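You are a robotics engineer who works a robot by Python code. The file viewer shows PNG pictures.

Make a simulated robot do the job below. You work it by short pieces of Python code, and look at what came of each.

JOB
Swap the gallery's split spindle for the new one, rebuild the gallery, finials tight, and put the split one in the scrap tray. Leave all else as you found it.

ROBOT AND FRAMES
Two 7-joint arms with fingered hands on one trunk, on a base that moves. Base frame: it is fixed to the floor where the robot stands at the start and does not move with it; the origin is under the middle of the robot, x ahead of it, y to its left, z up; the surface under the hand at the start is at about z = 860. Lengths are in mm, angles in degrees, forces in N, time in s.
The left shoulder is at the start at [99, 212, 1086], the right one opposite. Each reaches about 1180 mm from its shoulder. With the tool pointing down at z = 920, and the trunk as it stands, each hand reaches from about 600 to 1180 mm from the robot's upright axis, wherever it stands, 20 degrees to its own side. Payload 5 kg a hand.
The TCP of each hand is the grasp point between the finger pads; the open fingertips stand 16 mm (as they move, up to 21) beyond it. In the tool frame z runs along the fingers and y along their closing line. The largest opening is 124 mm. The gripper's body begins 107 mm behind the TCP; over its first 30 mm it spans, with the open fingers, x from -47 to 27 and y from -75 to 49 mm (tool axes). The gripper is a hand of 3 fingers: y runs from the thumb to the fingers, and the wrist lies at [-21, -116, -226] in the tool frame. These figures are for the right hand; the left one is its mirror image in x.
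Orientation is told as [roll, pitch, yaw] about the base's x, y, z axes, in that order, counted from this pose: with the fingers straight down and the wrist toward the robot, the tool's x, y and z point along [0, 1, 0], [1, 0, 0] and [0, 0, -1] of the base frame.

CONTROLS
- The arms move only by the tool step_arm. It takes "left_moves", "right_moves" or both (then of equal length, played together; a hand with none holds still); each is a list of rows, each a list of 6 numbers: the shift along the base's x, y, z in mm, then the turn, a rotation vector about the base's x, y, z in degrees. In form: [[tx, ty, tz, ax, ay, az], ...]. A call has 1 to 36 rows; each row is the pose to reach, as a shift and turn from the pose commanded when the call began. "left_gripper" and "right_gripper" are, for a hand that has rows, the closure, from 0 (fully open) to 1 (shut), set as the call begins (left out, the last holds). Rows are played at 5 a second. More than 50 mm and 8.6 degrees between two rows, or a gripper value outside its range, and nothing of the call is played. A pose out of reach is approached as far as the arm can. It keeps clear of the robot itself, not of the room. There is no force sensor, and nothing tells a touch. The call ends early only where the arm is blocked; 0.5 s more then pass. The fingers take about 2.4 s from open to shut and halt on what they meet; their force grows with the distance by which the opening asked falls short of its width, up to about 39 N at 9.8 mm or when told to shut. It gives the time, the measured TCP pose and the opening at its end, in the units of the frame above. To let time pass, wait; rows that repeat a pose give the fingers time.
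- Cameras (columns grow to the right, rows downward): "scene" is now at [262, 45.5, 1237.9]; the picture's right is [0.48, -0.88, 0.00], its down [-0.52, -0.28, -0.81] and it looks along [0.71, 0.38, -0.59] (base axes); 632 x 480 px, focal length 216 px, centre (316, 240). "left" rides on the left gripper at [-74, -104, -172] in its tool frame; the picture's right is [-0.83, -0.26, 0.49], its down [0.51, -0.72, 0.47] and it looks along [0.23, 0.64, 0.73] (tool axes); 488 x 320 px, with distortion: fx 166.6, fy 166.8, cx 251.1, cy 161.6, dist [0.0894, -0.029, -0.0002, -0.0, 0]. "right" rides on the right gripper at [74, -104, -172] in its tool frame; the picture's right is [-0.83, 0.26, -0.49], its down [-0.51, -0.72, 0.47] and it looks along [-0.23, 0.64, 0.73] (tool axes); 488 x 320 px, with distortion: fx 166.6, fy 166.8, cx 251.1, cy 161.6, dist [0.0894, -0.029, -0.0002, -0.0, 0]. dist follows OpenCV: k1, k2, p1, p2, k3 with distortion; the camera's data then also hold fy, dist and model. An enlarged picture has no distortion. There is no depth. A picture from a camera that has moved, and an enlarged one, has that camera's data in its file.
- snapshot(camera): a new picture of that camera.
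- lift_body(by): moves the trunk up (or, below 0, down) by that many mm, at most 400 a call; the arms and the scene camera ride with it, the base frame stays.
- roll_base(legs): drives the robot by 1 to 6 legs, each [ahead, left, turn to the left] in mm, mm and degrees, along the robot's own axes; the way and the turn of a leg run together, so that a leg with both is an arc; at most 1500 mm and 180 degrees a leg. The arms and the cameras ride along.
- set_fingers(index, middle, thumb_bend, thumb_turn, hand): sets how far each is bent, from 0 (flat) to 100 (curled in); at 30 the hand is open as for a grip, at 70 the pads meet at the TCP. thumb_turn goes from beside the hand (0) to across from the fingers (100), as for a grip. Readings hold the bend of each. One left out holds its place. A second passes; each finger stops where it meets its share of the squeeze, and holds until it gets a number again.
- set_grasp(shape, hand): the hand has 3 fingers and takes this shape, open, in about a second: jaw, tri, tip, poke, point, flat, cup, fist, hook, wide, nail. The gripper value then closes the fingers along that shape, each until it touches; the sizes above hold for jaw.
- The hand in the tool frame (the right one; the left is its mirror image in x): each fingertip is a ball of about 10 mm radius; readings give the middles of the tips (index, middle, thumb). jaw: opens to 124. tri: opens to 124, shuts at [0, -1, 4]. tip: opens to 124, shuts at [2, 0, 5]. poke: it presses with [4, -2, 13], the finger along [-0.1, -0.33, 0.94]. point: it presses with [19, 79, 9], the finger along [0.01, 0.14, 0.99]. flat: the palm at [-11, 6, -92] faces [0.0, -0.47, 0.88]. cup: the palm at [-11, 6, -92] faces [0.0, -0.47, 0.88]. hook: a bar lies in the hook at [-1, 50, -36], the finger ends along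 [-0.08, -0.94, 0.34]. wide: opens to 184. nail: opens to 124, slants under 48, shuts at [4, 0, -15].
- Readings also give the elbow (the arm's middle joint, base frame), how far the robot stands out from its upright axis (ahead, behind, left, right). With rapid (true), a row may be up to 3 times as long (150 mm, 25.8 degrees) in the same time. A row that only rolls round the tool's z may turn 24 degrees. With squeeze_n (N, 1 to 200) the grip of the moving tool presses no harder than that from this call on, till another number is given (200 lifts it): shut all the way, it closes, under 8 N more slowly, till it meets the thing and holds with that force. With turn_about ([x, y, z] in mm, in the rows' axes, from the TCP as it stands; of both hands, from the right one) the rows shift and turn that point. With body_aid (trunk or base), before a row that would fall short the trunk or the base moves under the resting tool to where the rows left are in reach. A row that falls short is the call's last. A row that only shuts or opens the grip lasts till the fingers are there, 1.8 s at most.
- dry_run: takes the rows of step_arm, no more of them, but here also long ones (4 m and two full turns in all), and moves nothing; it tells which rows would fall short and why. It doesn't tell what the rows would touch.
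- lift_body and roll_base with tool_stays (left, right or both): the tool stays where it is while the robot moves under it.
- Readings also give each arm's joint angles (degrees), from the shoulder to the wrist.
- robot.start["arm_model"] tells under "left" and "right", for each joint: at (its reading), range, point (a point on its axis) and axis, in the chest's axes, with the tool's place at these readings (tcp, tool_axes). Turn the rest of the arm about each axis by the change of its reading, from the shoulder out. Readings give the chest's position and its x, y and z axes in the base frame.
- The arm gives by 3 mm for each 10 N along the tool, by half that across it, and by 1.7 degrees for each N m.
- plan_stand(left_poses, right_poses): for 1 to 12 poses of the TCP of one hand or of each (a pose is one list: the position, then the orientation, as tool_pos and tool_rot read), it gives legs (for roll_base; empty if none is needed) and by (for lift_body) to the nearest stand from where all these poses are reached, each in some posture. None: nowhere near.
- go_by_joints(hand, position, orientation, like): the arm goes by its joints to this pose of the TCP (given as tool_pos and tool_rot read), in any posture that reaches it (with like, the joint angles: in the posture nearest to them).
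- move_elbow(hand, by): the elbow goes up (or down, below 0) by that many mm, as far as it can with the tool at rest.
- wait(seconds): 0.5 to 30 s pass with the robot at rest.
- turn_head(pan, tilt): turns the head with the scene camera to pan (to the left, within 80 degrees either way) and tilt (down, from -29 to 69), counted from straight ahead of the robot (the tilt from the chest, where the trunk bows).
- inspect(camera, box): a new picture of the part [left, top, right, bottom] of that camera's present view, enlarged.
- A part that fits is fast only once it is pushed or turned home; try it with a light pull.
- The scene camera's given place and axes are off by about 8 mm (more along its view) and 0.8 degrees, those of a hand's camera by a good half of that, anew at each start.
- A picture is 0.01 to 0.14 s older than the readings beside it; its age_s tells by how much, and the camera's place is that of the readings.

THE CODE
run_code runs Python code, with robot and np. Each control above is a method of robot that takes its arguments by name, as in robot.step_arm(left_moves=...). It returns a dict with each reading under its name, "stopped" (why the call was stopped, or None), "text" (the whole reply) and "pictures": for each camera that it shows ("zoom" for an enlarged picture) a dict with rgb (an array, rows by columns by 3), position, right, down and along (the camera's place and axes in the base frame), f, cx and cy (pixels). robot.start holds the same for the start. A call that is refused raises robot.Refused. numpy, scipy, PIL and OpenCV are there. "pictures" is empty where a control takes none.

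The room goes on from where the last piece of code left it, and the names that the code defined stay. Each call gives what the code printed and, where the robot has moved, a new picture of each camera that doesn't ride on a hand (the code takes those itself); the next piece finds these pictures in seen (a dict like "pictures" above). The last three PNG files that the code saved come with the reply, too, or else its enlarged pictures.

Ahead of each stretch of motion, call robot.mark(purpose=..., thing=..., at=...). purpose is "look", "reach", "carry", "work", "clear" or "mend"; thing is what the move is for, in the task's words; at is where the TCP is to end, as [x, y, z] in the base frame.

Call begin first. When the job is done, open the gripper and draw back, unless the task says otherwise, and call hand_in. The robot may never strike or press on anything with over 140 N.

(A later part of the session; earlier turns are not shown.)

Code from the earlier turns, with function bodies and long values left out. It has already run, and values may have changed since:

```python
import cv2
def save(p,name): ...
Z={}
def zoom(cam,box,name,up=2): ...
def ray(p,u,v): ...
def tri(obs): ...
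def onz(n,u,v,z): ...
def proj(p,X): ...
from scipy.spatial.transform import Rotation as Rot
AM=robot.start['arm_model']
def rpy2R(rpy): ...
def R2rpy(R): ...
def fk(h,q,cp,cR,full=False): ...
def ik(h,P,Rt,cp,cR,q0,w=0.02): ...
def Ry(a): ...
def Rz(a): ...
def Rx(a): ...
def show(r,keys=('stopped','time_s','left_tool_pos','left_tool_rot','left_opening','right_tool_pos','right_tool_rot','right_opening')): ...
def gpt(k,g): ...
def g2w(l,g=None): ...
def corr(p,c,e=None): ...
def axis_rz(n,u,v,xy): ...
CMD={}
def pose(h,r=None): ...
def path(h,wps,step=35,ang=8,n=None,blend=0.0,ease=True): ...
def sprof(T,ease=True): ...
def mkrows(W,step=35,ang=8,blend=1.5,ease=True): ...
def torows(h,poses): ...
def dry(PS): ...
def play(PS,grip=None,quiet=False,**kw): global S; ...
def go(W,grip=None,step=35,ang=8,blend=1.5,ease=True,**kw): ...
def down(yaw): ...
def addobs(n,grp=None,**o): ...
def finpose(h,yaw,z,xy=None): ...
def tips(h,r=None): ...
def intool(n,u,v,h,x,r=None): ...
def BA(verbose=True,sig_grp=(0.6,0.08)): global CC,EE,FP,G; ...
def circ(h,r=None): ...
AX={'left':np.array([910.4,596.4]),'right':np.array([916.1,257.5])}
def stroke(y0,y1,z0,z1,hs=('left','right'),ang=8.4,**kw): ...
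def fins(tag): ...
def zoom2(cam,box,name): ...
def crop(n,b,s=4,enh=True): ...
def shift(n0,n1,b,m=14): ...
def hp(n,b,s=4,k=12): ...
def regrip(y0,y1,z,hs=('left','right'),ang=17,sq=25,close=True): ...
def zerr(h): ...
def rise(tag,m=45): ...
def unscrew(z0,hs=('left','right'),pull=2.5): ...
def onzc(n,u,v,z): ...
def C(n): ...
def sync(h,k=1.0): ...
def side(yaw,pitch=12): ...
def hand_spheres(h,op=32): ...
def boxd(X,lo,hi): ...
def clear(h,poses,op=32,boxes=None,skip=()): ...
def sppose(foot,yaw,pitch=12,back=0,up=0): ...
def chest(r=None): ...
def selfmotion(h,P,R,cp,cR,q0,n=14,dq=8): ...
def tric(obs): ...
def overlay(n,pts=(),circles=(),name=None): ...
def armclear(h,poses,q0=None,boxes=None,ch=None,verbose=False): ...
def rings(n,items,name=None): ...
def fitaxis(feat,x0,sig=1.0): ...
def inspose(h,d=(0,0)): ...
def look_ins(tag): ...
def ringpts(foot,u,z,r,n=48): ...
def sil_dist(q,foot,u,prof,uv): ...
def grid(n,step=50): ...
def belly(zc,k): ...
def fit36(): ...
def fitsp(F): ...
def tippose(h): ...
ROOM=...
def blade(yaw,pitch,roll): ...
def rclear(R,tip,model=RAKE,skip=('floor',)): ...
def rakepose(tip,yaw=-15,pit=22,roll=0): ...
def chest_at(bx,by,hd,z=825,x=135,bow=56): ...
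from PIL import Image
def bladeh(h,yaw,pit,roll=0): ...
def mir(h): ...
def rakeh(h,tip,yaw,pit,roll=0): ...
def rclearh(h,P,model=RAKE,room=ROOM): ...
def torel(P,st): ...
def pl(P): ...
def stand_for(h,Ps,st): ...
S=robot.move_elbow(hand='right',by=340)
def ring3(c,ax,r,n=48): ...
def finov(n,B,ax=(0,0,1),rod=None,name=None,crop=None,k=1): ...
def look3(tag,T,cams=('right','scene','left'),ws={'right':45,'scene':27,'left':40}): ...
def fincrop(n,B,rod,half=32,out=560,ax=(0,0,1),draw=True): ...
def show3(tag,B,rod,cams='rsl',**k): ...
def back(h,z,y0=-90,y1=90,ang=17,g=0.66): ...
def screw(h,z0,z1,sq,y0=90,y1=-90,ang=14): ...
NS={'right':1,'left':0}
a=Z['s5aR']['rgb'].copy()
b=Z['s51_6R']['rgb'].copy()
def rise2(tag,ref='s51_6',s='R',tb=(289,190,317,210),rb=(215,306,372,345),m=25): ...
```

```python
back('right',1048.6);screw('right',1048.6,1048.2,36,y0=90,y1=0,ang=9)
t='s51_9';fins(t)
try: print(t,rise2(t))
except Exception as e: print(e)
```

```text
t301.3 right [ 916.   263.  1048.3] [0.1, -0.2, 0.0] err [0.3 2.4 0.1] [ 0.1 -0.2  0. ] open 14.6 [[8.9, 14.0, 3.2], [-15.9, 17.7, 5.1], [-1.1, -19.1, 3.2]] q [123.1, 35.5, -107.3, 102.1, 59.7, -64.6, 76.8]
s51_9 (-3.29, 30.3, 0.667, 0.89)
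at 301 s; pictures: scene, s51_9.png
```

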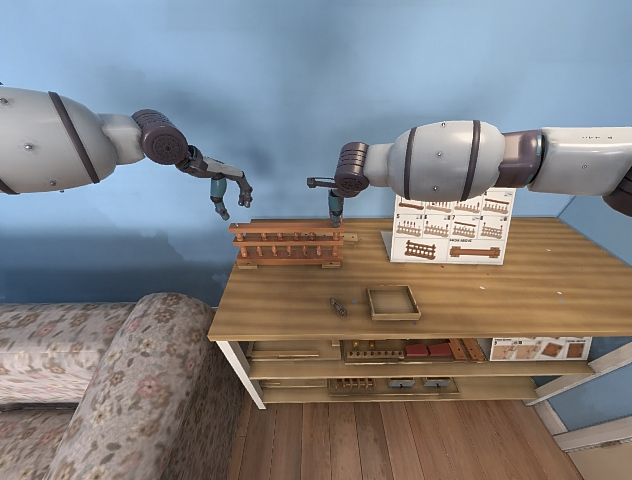

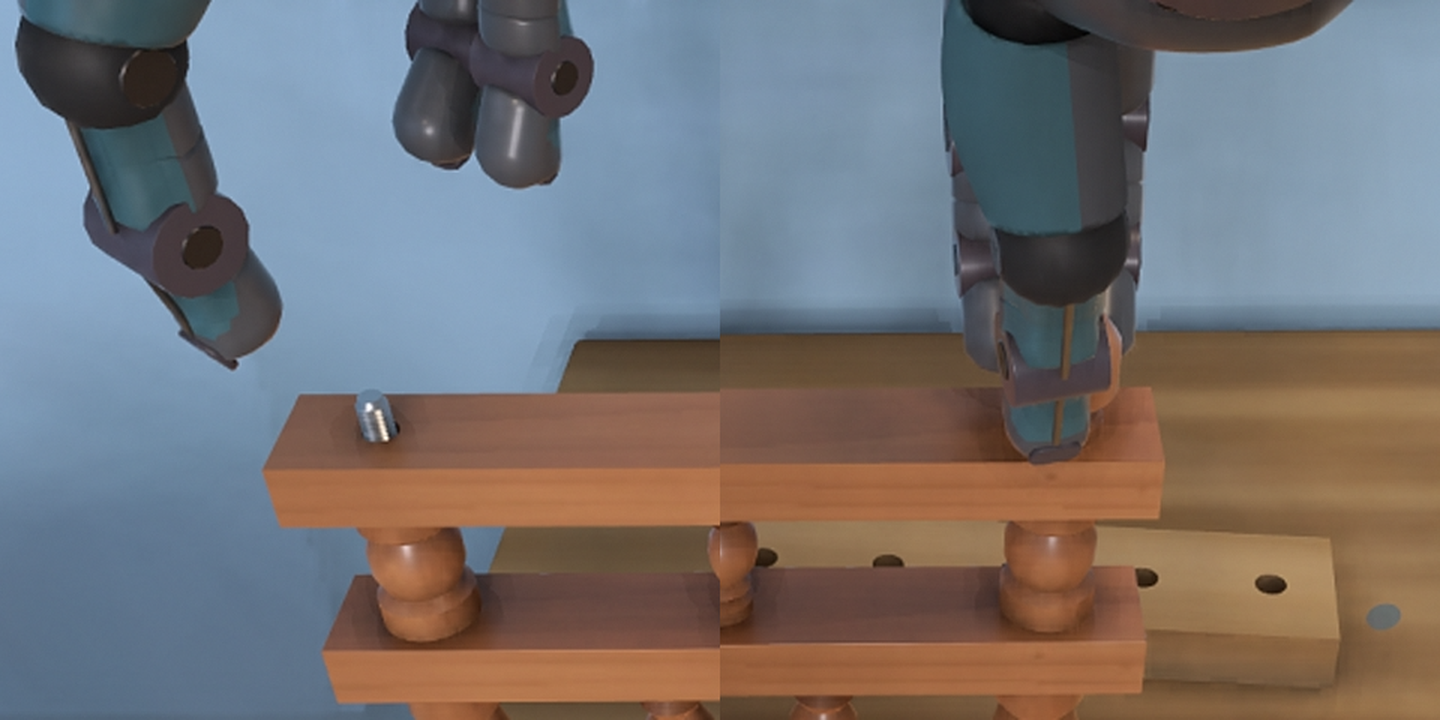

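```python
h='right';ss=sprof(90/8)
play({h:[finpose(h,-90*s,1048.2-0.3*s,AX[h]) for s in ss]})
t='s51_9b';fins(t);print(t,rise2(t))
```

```text
t304.3 right [ 923.4  257.  1047.4] [0.5, -0.3, -89.9] err [ 3.9 -0.6 -0.5] [-0.3 -0.5  0.1] open 14.4 [[9.6, 13.4, 3.8], [-16.3, 19.1, 5.0], [-2.0, -19.8, 2.7]] q [125.1, 13.7, -114.0, 76.6, 87.7, -104.9, 147.7]
s51_9b (-1.57, 1.0, 0.96, 0.984)
at 304 s; pictures: scene, s51_9b.png
```

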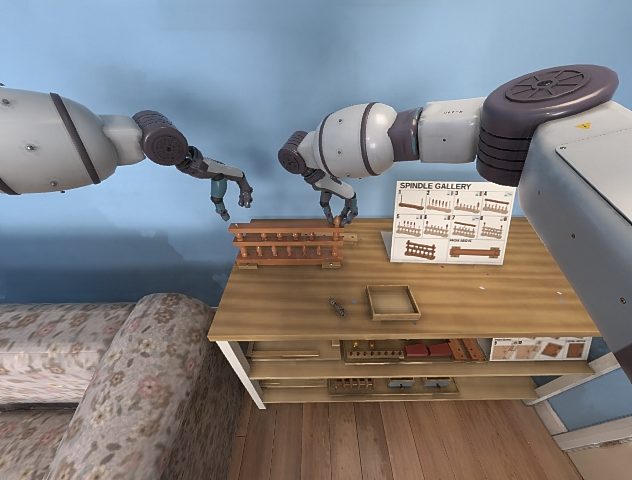

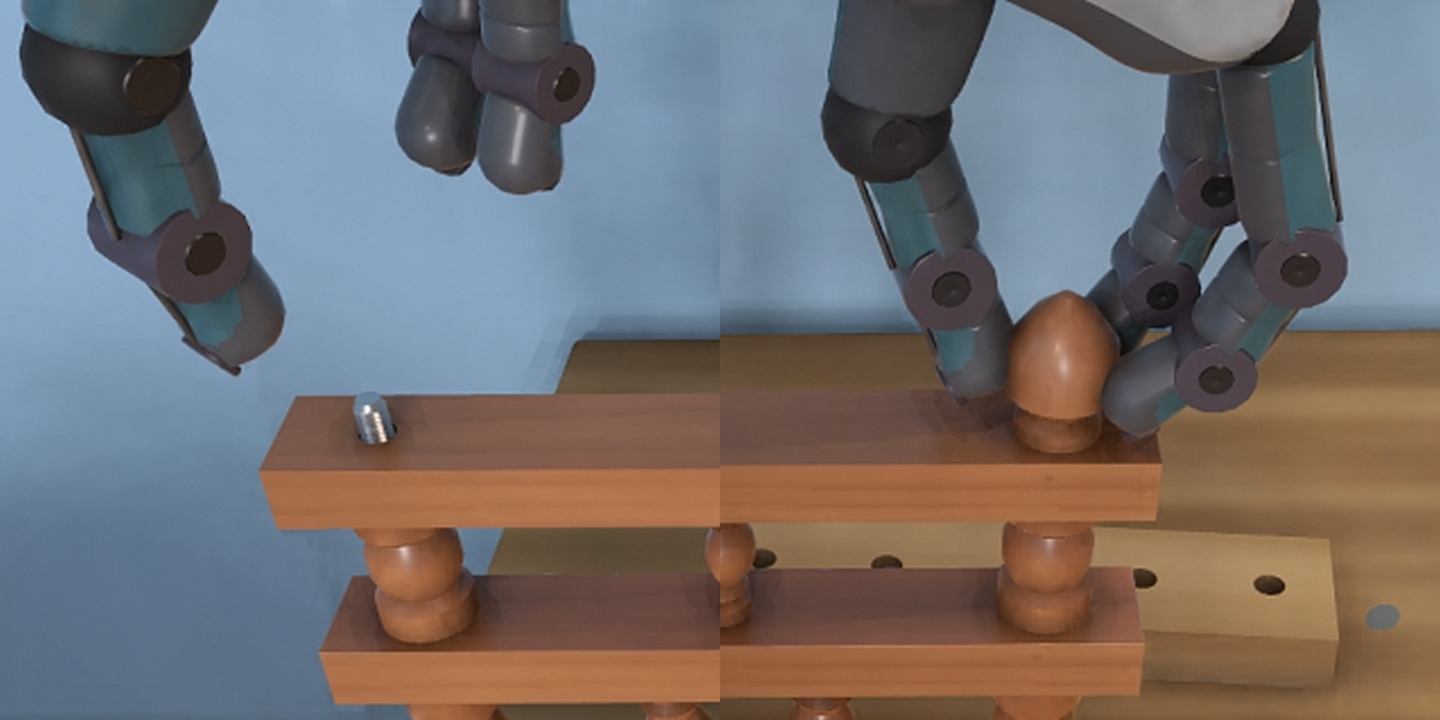

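```python
zoom('right',[215,165,295,225],'r52a')
back('right',1048.3)
zoom('right',[215,165,295,225],'r52b')
screw('right',1048.3,1047.9,39,ang=10)
zoom('right',[215,165,295,225],'r52c')
t='s51_10';fins(t);print(t,rise2(t))
from PIL import ImageOps
ims=[cv2.resize(Z[n]['rgb'][60:230,140:340],None,fx=3,fy=3,interpolation=cv2.INTER_CUBIC) for n in('r52a','r52b','r52c')]
Image.fromarray(np.hstack(ims)).save('a.png')
```

```text
r52a (321, 488, 3) {'position': array([ 996. ,  362.7, 1219.4]), 'right': array([-0.83, -0.26,  0.49]), 'down': array([-0.51,  0.72, -0.48]), 'along': array([-0.22, -0.65, -0.73]), 'f': np.float64(903.3), 'cx': np.float64(223.2), 'cy': np.float64(-18.2), 'age_s': np.float64(0.044), 'up': np.int64(2)}
r52b (321, 488, 3) {'position': array([ 838.1,  150.2, 1218. ]), 'right': array([0.83, 0.26, 0.49]), 'down': array([ 0.51, -0.72, -0.47]), 'along': array([ 0.23,  0.64, -0.73]), 'f': np.float64(903.3), 'cx': np.float64(223.2), 'cy': np.float64(-18.2), 'age_s': np.float64(0.039), 'up': np.int64(2)}
t314.5 right [ 927.6  252.7 1048.8] [0.8, -0.3, -89.8] err [ 8.1 -4.9  0.9] [-0.3 -0.8  0.2] open 5.1 [[8.6, 8.2, 2.3], [-15.0, 16.9, 6.4], [10.7, -4.4, 1.3]] q [125.7, 13.6, -115.2, 76.4, 88.4, -103.9, 147.4]
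r52c (321, 488, 3) {'position': array([ 998.2,  357.7, 1220.7]), 'right': array([-0.83, -0.26,  0.48]), 'down': array([-0.5 ,  0.72, -0.48]), 'along': array([-0.22, -0.64, -0.73]), 'f': np.float64(903.3), 'cx': np.float64(223.2), 'cy': np.float64(-18.2), 'age_s': np.float64(0.046), 'up': np.int64(2)}
s51_10 (-0.23, 1.4, 0.889, 0.958)
at 314 s; pictures: scene, r52c.png, s51_10.png, a.png
```

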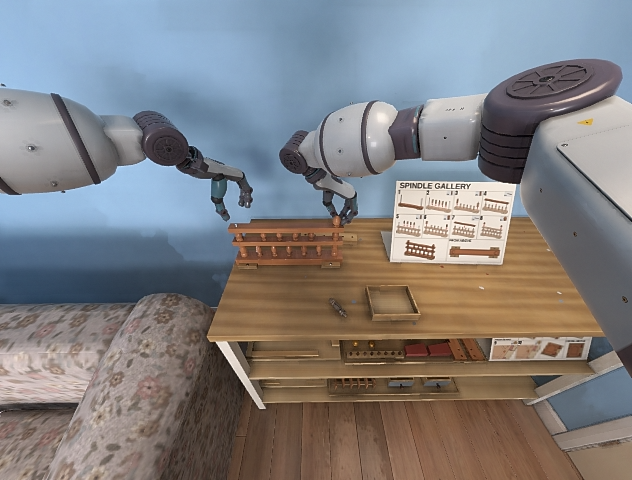

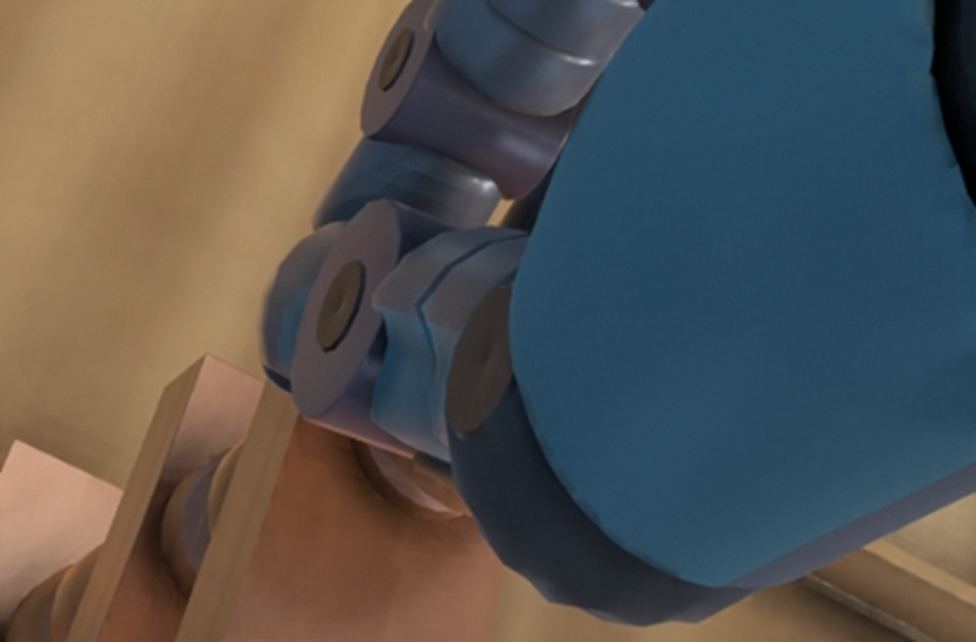

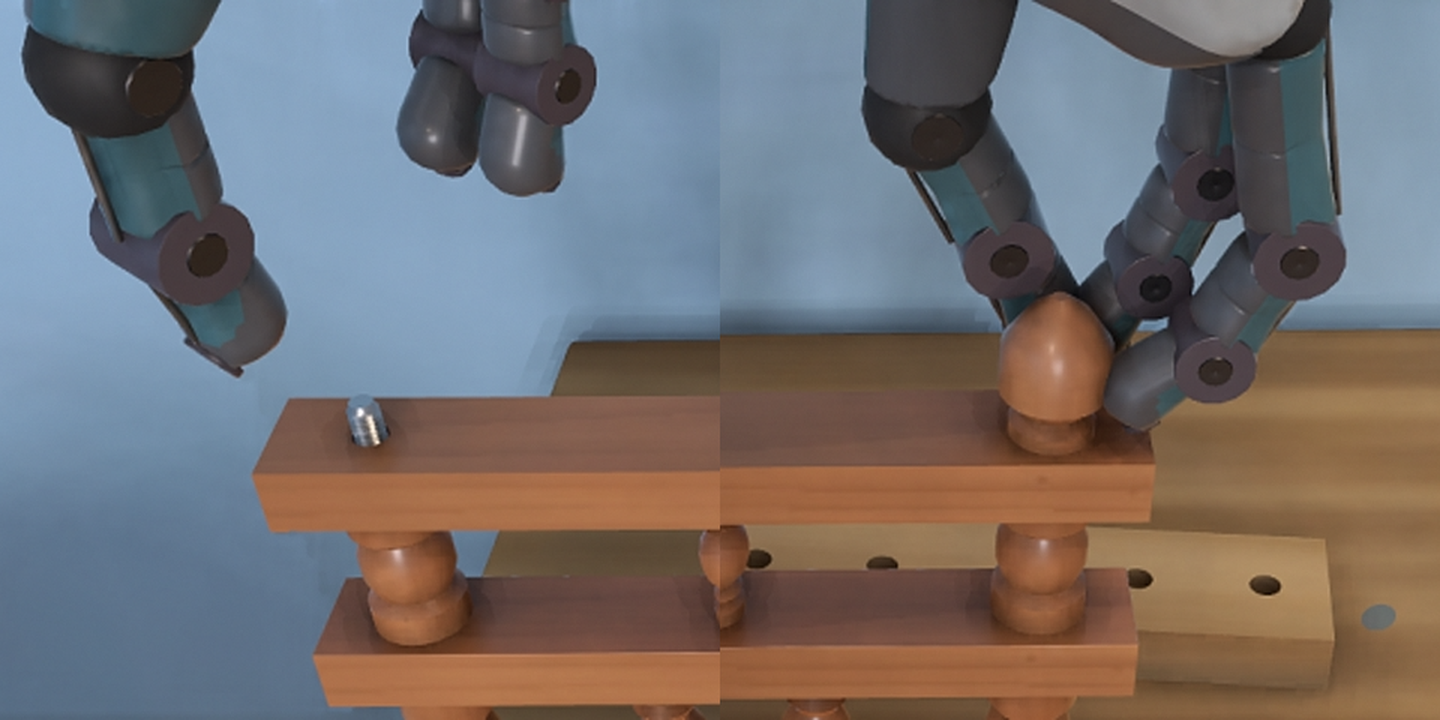

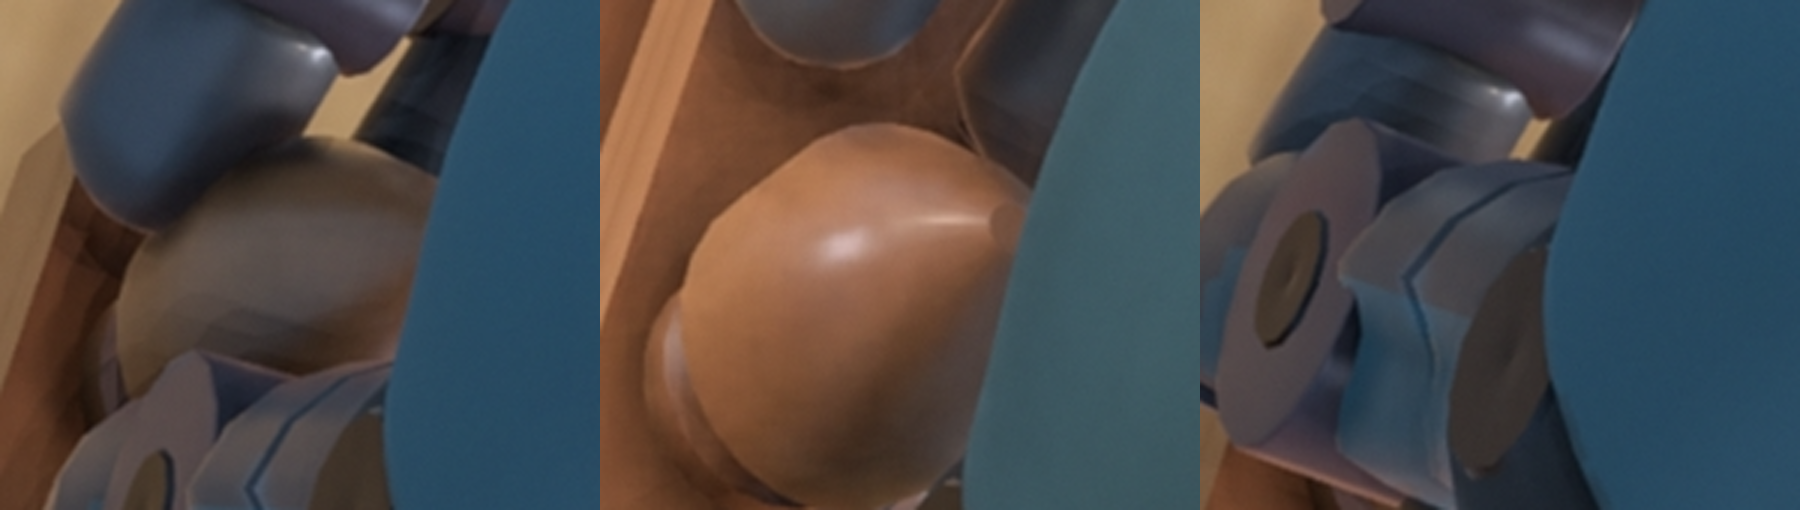

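```python
robot.mark(purpose='clear',thing='right finial',at=[925,253,1100])
p=np.array([928.0,253.5,1049.]);R=down(-90)
play({'right':[(p,R),(p,R)]},grip={'right':0.55})
go({'right':[(p+[0,0,52],R)]},step=16)
t='s53';fins(t);print(t,rise2(t))
zoom('scene',[215,200,365,290],'s53w');overlay('s53w',pts=[gpt(k,G) for k in('finR','topLft','topRft')]+[np.r_[AX['left'],1036.6]])
```

```text
t315.4 right [ 927.9  253.2 1049.2] [0.4, -0.1, -89.9] err [-0.1 -0.3  0.2] [-0.1 -0.4  0.1] open 52.7 [[9.0, 36.6, 4.8], [-16.3, 36.8, 4.6], [-1.0, -41.8, 3.3]] q [125.4, 13.5, -115.1, 75.5, 88.5, -104.0, 146.5]
t317.0 right [ 928.8  252.9 1099.8] [0.3, 0.0, -90.0] err [ 0.8 -0.6 -1.2] [ 0.  -0.3 -0. ] open 55.6 [[9.0, 36.6, 4.8], [-16.3, 36.8, 4.6], [0.2, -38.7, 2.8]] q [130.6, 12.7, -117.5, 75.1, 93.3, -104.1, 144.5]
s53 (-1.08, 27.6, 0.928, 0.939)
s53w (480, 632, 3) {'position': array([ 322.6,  327.7, 1458.8]), 'right': array([-0., -1., -0.]), 'down': array([-0.64,  0.  , -0.77]), 'along': array([ 0.77, -0.  , -0.64]), 'f': np.float64(911.9), 'cx': np.float64(425.5), 'cy': np.float64(218.9), 'age_s': np.float64(0.041), 'up': np.int64(2)}
at 317 s; pictures: scene, s53.png, s53w.png, s53wo.png
```

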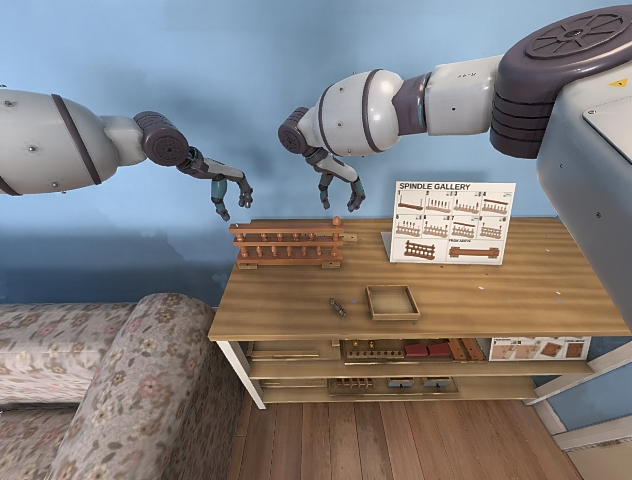

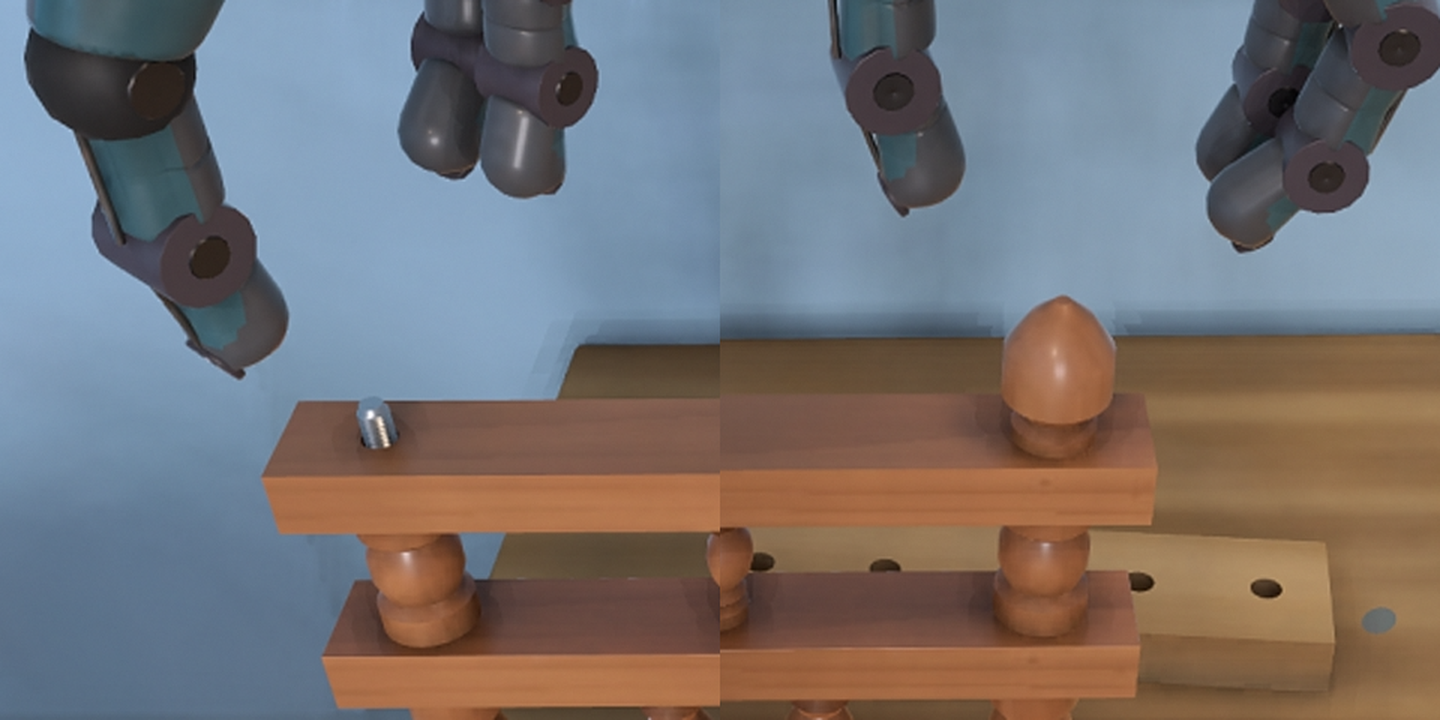

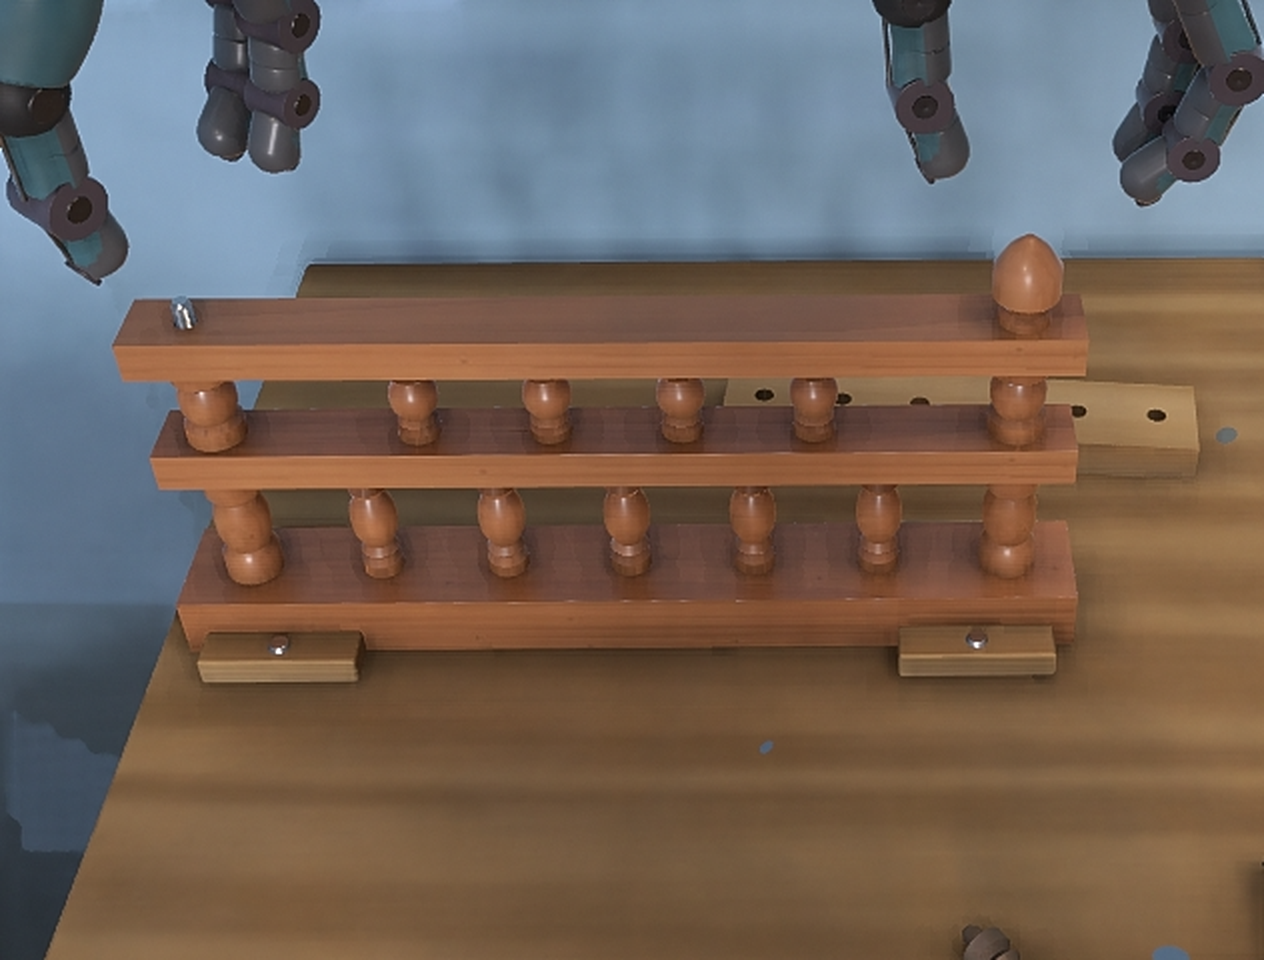

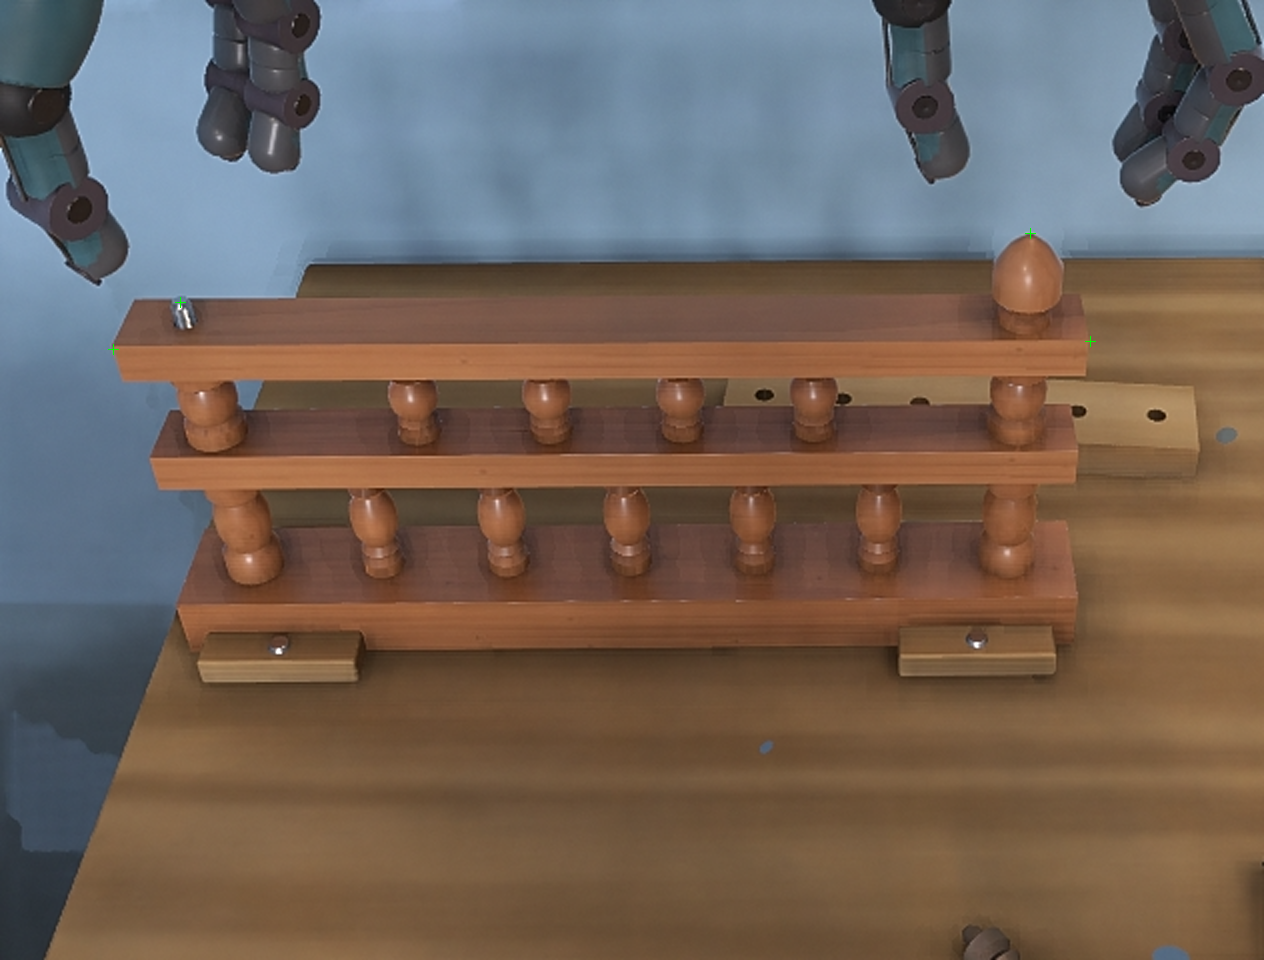

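```python
def dry_to(h,P):
    p0,R0=CMD[h];row=[float(x) for x in np.r_[P[0]-p0,np.degrees(Rot.from_matrix(P[1]@R0.T).as_rotvec())]]
    return robot.dry_run(**{h+'_moves':[row]})['text']
PLin=rakeh('left',[825,670,12],22.5,22)
for st in[(119,330,0),(150,250,0),(150,200,20),(130,280,10),(160,300,-15),(200,150,35),(50,330,0)]:
    t=dry_to('left',torel(PLin,st));print(st,t[:600].split('left fingertips')[0],'\n')
```

```text
(119, 330, 0) left hand would fall short: row 1 (row 1: joint 1, 7 at its end (1 is at the shoulder); short by 711.0 mm and 79.0 degrees; the last pose is in reach with the trunk moved by -400.0 mm; with body_aid the robot looks for a place from which the rows are in reach)
 

(150, 250, 0) left hand would fall short: row 1 (row 1: joint 1, 7 at its end (1 is at the shoulder); short by 720.0 mm and 79.0 degrees; the last pose is in reach with the trunk moved by -400.0 mm; with body_aid the robot looks for a place from which the rows are in reach)
 

(150, 200, 20) left hand would fall short: row 1 (row 1: joint 1, 7 at its end (1 is at the shoulder); short by 714.0 mm and 71.0 degrees; the last pose is in reach with the trunk moved by -450.0 mm; with body_aid the robot looks for a place from which the rows are in reach)
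 

(130, 280, 10) left hand would fall short: row 1 (row 1: joint 1, 7 at its end (1 is at the shoulder); short by 710.0 mm and 74.0 degrees; the last pose is in reach with the trunk moved by -400.0 mm; with body_aid the robot looks for a place from which the rows are in reach)
 

(160, 300, -15) left hand would fall short: row 1 (row 1: joint 1, 7 at its end (1 is at the shoulder); short by 738.0 mm and 86.0 degrees; the last pose is in reach with the trunk moved by -400.0 mm; with body_aid the robot looks for a place from which the rows are in reach)
 

(200, 150, 35) left hand would fall short: row 1 (row 1: joint 1, 7 at its end (1 is at the shoulder); short by 725.0 mm and 65.0 degrees; the last pose is in reach with the trunk moved by -450.0 mm; with body_aid the robot looks for a place from which the rows are in reach)
 

(50, 330, 0) left hand would fall short: row 1 (row 1: joint 1, 7 at its end (1 is at the shoulder); short by 713.0 mm and 79.0 degrees; the last pose is in reach with the trunk moved by -400.0 mm; with body_aid the robot looks for a place from which the rows are in reach)
at 317 s; pictures: scene
```

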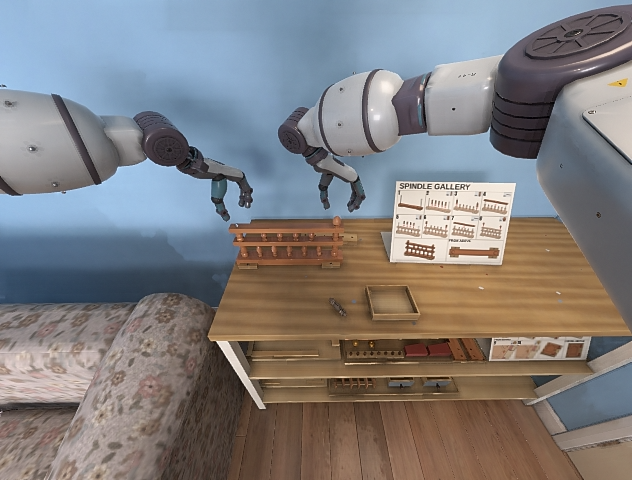

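```python
def segd(X,a,b):
    t=np.clip((X-a)@(b-a)/((b-a)@(b-a)),0,1);return np.linalg.norm(X-a-t*(b-a))
def arm_sph(pts):
    el,wr,sh=pts[3],pts[5],pts[1]
    return [('fa%.1f'%t,wr+(el-wr)*t,r) for t,r in((.15,50),(.27,70),(.38,74),(.5,62),(.65,48),(.8,55),(1,80))]+[('ua%.1f'%t,el+(sh-el)*t,80) for t in(.25,.5,.75,1)]
def evalq(h,q,st,cp,cR,room=ROOM):
    P,R,pts=fk(h,q,cp,cR,True);B=np.array([st[0],st[1],0.]);Rb=Rz(st[2]);s=1 if h=='left' else -1
    hip,knee,ank=[B+Rb@np.array(v,float) for v in((-197,110*s,596),(212,135*s,465),(0,130*s,90))]
    o={}
    for n,X,r in arm_sph(pts):
        for b,(lo,hi) in room.items():
            d=boxd(X,lo,hi)-r
            if b not in o or d<o[b][0]: o[b]=(round(d),n)
        d=min(segd(X,hip,knee)-90,segd(X,knee,ank)-70)-r
        if 'self' not in o or d<o['self'][0]: o['self']=(round(d),n)
    return o,pts
def best_sw(h,P,st,z=825,seed=(60,15,0,70,0,-20,0),verbose=False):
    cp,cR=chest_at(*st,z=z,x=135-(z-825)*0.19,bow=56-(z-825)*0.071)
    best=None
    for sd in(seed,(60,15,0,70,90,-30,-90),(60,15,0,70,-90,-30,90)):
        q,e=ik(h,P[0],P[1],cp,cR,np.array(sd,float))
        if e<1: break
    else: return None
    L=[(0,q,None)]+selfmotion(h,P[0],P[1],cp,cR,q,n=22,dq=10)
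    for k,qq,_ in sorted(L,key=lambda o:o[0]):
        o,pts=evalq(h,qq,st,cp,cR);m=min(v[0] for v in o.values())
        if verbose: print(k,np.round(qq),np.round(pts[3]),{b:v for b,v in o.items() if v[0]<60})
        if best is None or m>best[0]: best=(m,np.round(qq),np.round(pts[3]),{b:v for b,v in o.items() if v[0]<60})
    return best
PLout=rakeh('left',[600,660,12],22.5,22)
for st in[(119,330,0),(150,250,0),(150,180,0),(100,200,0),(150,150,20),(100,150,15),(160,280,-15),(160,230,-15),(180,280,-30),(150,100,30),(0,250,0),(0,180,15)]:
    print(st,best_sw('left',PLin,st));print('      out',best_sw('left',PLout,st))
```

```text
(119, 330, 0) (-14, array([ 40.,  13.,  -0.,  77., 155., -10., -45.]), array([173., 648., 350.]), {'sofa': (-8, 'fa0.4'), 'armrest': (-14, 'ua0.5'), 'self': (-13, 'ua0.5')})
      out (-18, array([ 18.,  10.,   4.,  88., -13.,  21., 121.]), array([  2., 626., 416.]), {'sofa': (6, 'fa0.3'), 'armrest': (-18, 'ua0.5'), 'self': (-15, 'ua0.5')})
(150, 250, 0) (4, array([ 38.,  17.,   4.,  75., 151., -16., -36.]), array([188., 608., 364.]), {'sofa': (4, 'fa0.3'), 'armrest': (36, 'ua0.5'), 'self': (7, 'ua0.5')})
      out (1, array([ 16.,  13.,  10.,  85., 162., -27., -50.]), array([ 26., 578., 430.]), {'sofa': (19, 'fa0.3'), 'armrest': (46, 'ua0.5'), 'self': (1, 'ua0.5')})
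(150, 180, 0) (16, array([ 40.,  19.,   9.,  70., 141., -22., -26.]), array([204., 556., 367.]), {'sofa': (18, 'fa0.3'), 'self': (16, 'ua0.5')})
      out (20, array([ 17.,  18.,  12.,  80., 162., -30., -45.]), array([ 41., 548., 433.]), {'sofa': (27, 'fa0.3'), 'self': (20, 'ua0.5')})
(100, 200, 0) (12, array([ 45.,  20.,   5.,  68., 143., -19., -27.]), array([193., 576., 361.]), {'sofa': (12, 'fa0.3'), 'self': (17, 'ua0.5')})
      out (18, array([ 21.,  18.,   9.,  81., 162., -26., -45.]), array([ 16., 568., 417.]), {'sofa': (22, 'fa0.3'), 'self': (18, 'ua0.5')})
(150, 150, 20) (15, array([ 56.,  20., -13.,  63., 133., -21., -21.]), array([196., 555., 355.]), {'sofa': (18, 'fa0.3'), 'self': (15, 'ua0.5')})
      out (31, array([ 31.,  23.,  -3.,  79., 142., -28., -30.]), array([ 10., 525., 394.]), {'sofa': (33, 'fa0.3'), 'self': (31, 'ua0.5')})
(100, 150, 15) (18, array([102., -11., 123.,  59.,  14., -78., -41.]), array([522., 414., 466.]), {'leg': (18, 'fa0.3'), 'shelf1': (25, 'fa0.3'), 'shelf2': (28, 'fa1.0'), 'sofa': (45, 'fa0.1'), 'self': (33, 'ua0.2')})
      out (40, array([ 103.,   -3.,  145.,   78.,   -0., -104.,  -56.]), array([508., 473., 461.]), {'shelf2': (42, 'fa1.0'), 'sofa': (44, 'fa0.1'), 'self': (40, 'ua0.5')})
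(160, 280, -15) (0, array([ 27.,  15.,  15.,  78.,  -9.,  17., 129.]), array([204., 624., 389.]), {'sofa': (0, 'fa0.3'), 'armrest': (33, 'ua0.5'), 'self': (2, 'ua0.5')})
      out (0, array([  7.,  13.,   9.,  84.,  16.,  32., 106.]), array([ 71., 644., 476.]), {'sofa': (0, 'fa0.4'), 'armrest': (0, 'ua0.2'), 'self': (10, 'ua0.5')})
(160, 230, -15) (10, array([ 28.,  16.,  19.,  75., -19.,  21., 139.]), array([214., 586., 391.]), {'sofa': (10, 'fa0.3'), 'self': (10, 'ua0.5')})
      out (-29, array([ 11.,   5.,  25.,  80., 162., -35., -47.]), array([ 68., 537., 451.]), {'sofa': (30, 'fa0.3'), 'self': (-29, 'ua0.2')})
(180, 280, -30) (-2, array([ 17.,  13.,  23.,  77.,  13.,  24., 116.]), array([241., 631., 430.]), {'sofa': (-2, 'fa0.3'), 'armrest': (42, 'ua0.2'), 'self': (4, 'ua0.5')})
      out (-13, array([  0.,  10.,  11.,  79.,  30.,  42., 101.]), array([139., 653., 515.]), {'sofa': (-3, 'fa0.4'), 'armrest': (-13, 'ua0.2'), 'self': (-4, 'ua0.2')})
(150, 100, 30) (22, array([103., -17., 118.,  53.,   8., -76., -43.]), array([508., 428., 475.]), {'leg': (22, 'fa0.3'), 'shelf1': (30, 'fa0.3'), 'shelf2': (42, 'fa1.0'), 'sofa': (43, 'fa0.1'), 'self': (33, 'ua0.2')})
      out (40, array([ 105.,   -9.,  138.,   74.,   -7., -101.,  -58.]), array([491., 480., 473.]), {'shelf2': (59, 'fa1.0'), 'sofa': (43, 'fa0.1'), 'self': (40, 'ua0.5')})
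(0, 250, 0) (30, array([102.,  -9., 124.,  60.,  24., -72., -38.]), array([475., 416., 462.]), {'leg': (30, 'fa0.3'), 'shelf1': (37, 'fa0.3'), 'sofa': (44, 'fa0.1'), 'self': (34, 'ua0.5')})
      out (8, array([ 30.,  17.,   4.,  81., 162., -17., -47.]), array([-24., 608., 384.]), {'sofa': (11, 'fa0.3'), 'armrest': (34, 'ua0.5'), 'self': (8, 'ua0.5')})
(0, 180, 15) (38, array([105., -10., 126.,  47.,  11., -66., -44.]), array([435., 461., 481.]), {'leg': (41, 'fa0.3'), 'shelf1': (49, 'fa0.3'), 'sofa': (38, 'fa0.1'), 'self': (46, 'ua0.5')})
      out (21, array([ 42.,  22.,  -8.,  75., 145., -19., -31.]), array([-29., 572., 367.]), {'sofa': (21, 'fa0.3'), 'self': (22, 'ua0.5')})
at 317 s; pictures: none, as the robot has not moved
```

```python
def jaxes(h,q,cp,cR):
    m=AM[h];R=np.eye(3);t=np.zeros(3);pts=[];axs=[]
    for i in range(7):
        a=np.array(m['axis'][i]);a=a/np.linalg.norm(a);p=np.array(m['point'][i])
        pts.append(cp+cR@(R@p+t));axs.append(cR@R@a)
        Ri=Rot.from_rotvec(a*np.radians(q[i]-m['at'][i])).as_matrix()
        t=R@(p-Ri@p)+t;R=R@Ri
    return np.array(pts),np.array(axs)
cp,cR=chest()
def drawrings(n,rs,name):
    p=Z[n];up=p.get('up',1);im=cv2.resize(p['rgb'],None,fx=up,fy=up,interpolation=cv2.INTER_CUBIC).copy();q=C(n)
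    for c,a,r,col in rs: cv2.polylines(im,[np.round(proj(q,ring3(c,a,r))*8).astype(np.int32)],True,col,1,cv2.LINE_AA,3)
    Image.fromarray(im).save(name+'.png')
for h,box,n in(('left',[90,85,270,225],'s54l'),('right',[250,70,410,215],'s54r')):
    zoom('scene',box,n);pts,axs=jaxes(h,S[h+'_joint angles'],cp,cR);p,R=pose(h);w=p+R@(np.array([-21,-116,-226])*mir(h))
    print(h,np.round(w),np.round(pts[5]),np.round(axs[4:],2), 'j7 in tool',np.round(R.T@axs[6],3),np.round(R.T@(pts[6]-p)),np.round(R.T@(pts[5]-p)))
    drawrings(n,[(w+axs[5]*d,axs[5],40,(255,255,0)) for d in(-45,45)]+[(w+axs[4]*d,axs[4],r,(0,255,0)) for d,r in((120,70),(165,74))]+[(w-axs[6]*d,axs[6],r,(255,0,255)) for d,r in((60,38),(90,34))],n+'o')
```

```text
s54l (480, 632, 3) {'position': array([ 322.6,  327.7, 1458.8]), 'right': array([-0., -1., -0.]), 'down': array([-0.64,  0.  , -0.77]), 'along': array([ 0.77, -0.  , -0.64]), 'f': np.float64(742.1), 'cx': np.float64(782.3), 'cy': np.float64(531.4), 'age_s': np.float64(0.041), 'up': np.int64(2)}
left [ 782.  641. 1340.] [ 782.  641. 1340.] [[-0.7   0.7   0.14]
 [-0.71 -0.66 -0.25]
 [-0.54  0.28  0.79]] j7 in tool [-0.  -0.6 -0.8] [  21.  -82. -182.] [  21. -115. -226.]
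s54r (480, 632, 3) {'position': array([ 322.6,  327.7, 1458.8]), 'right': array([-0., -1., -0.]), 'down': array([-0.64,  0.  , -0.77]), 'along': array([ 0.77, -0.  , -0.64]), 'f': np.float64(716.5), 'cx': np.float64(269.7), 'cy': np.float64(562.8), 'age_s': np.float64(0.041), 'up': np.int64(2)}
right [ 907.  369. 1326.] [ 906.  368. 1326.] [[ 0.56  0.78 -0.28]
 [ 0.81 -0.46  0.35]
 [ 0.   -0.6  -0.8 ]] j7 in tool [-0.   0.6  0.8] [ -21.  -82. -183.] [ -21. -115. -227.]
at 317 s; pictures: s54lo.png, s54r.png, s54ro.png
```

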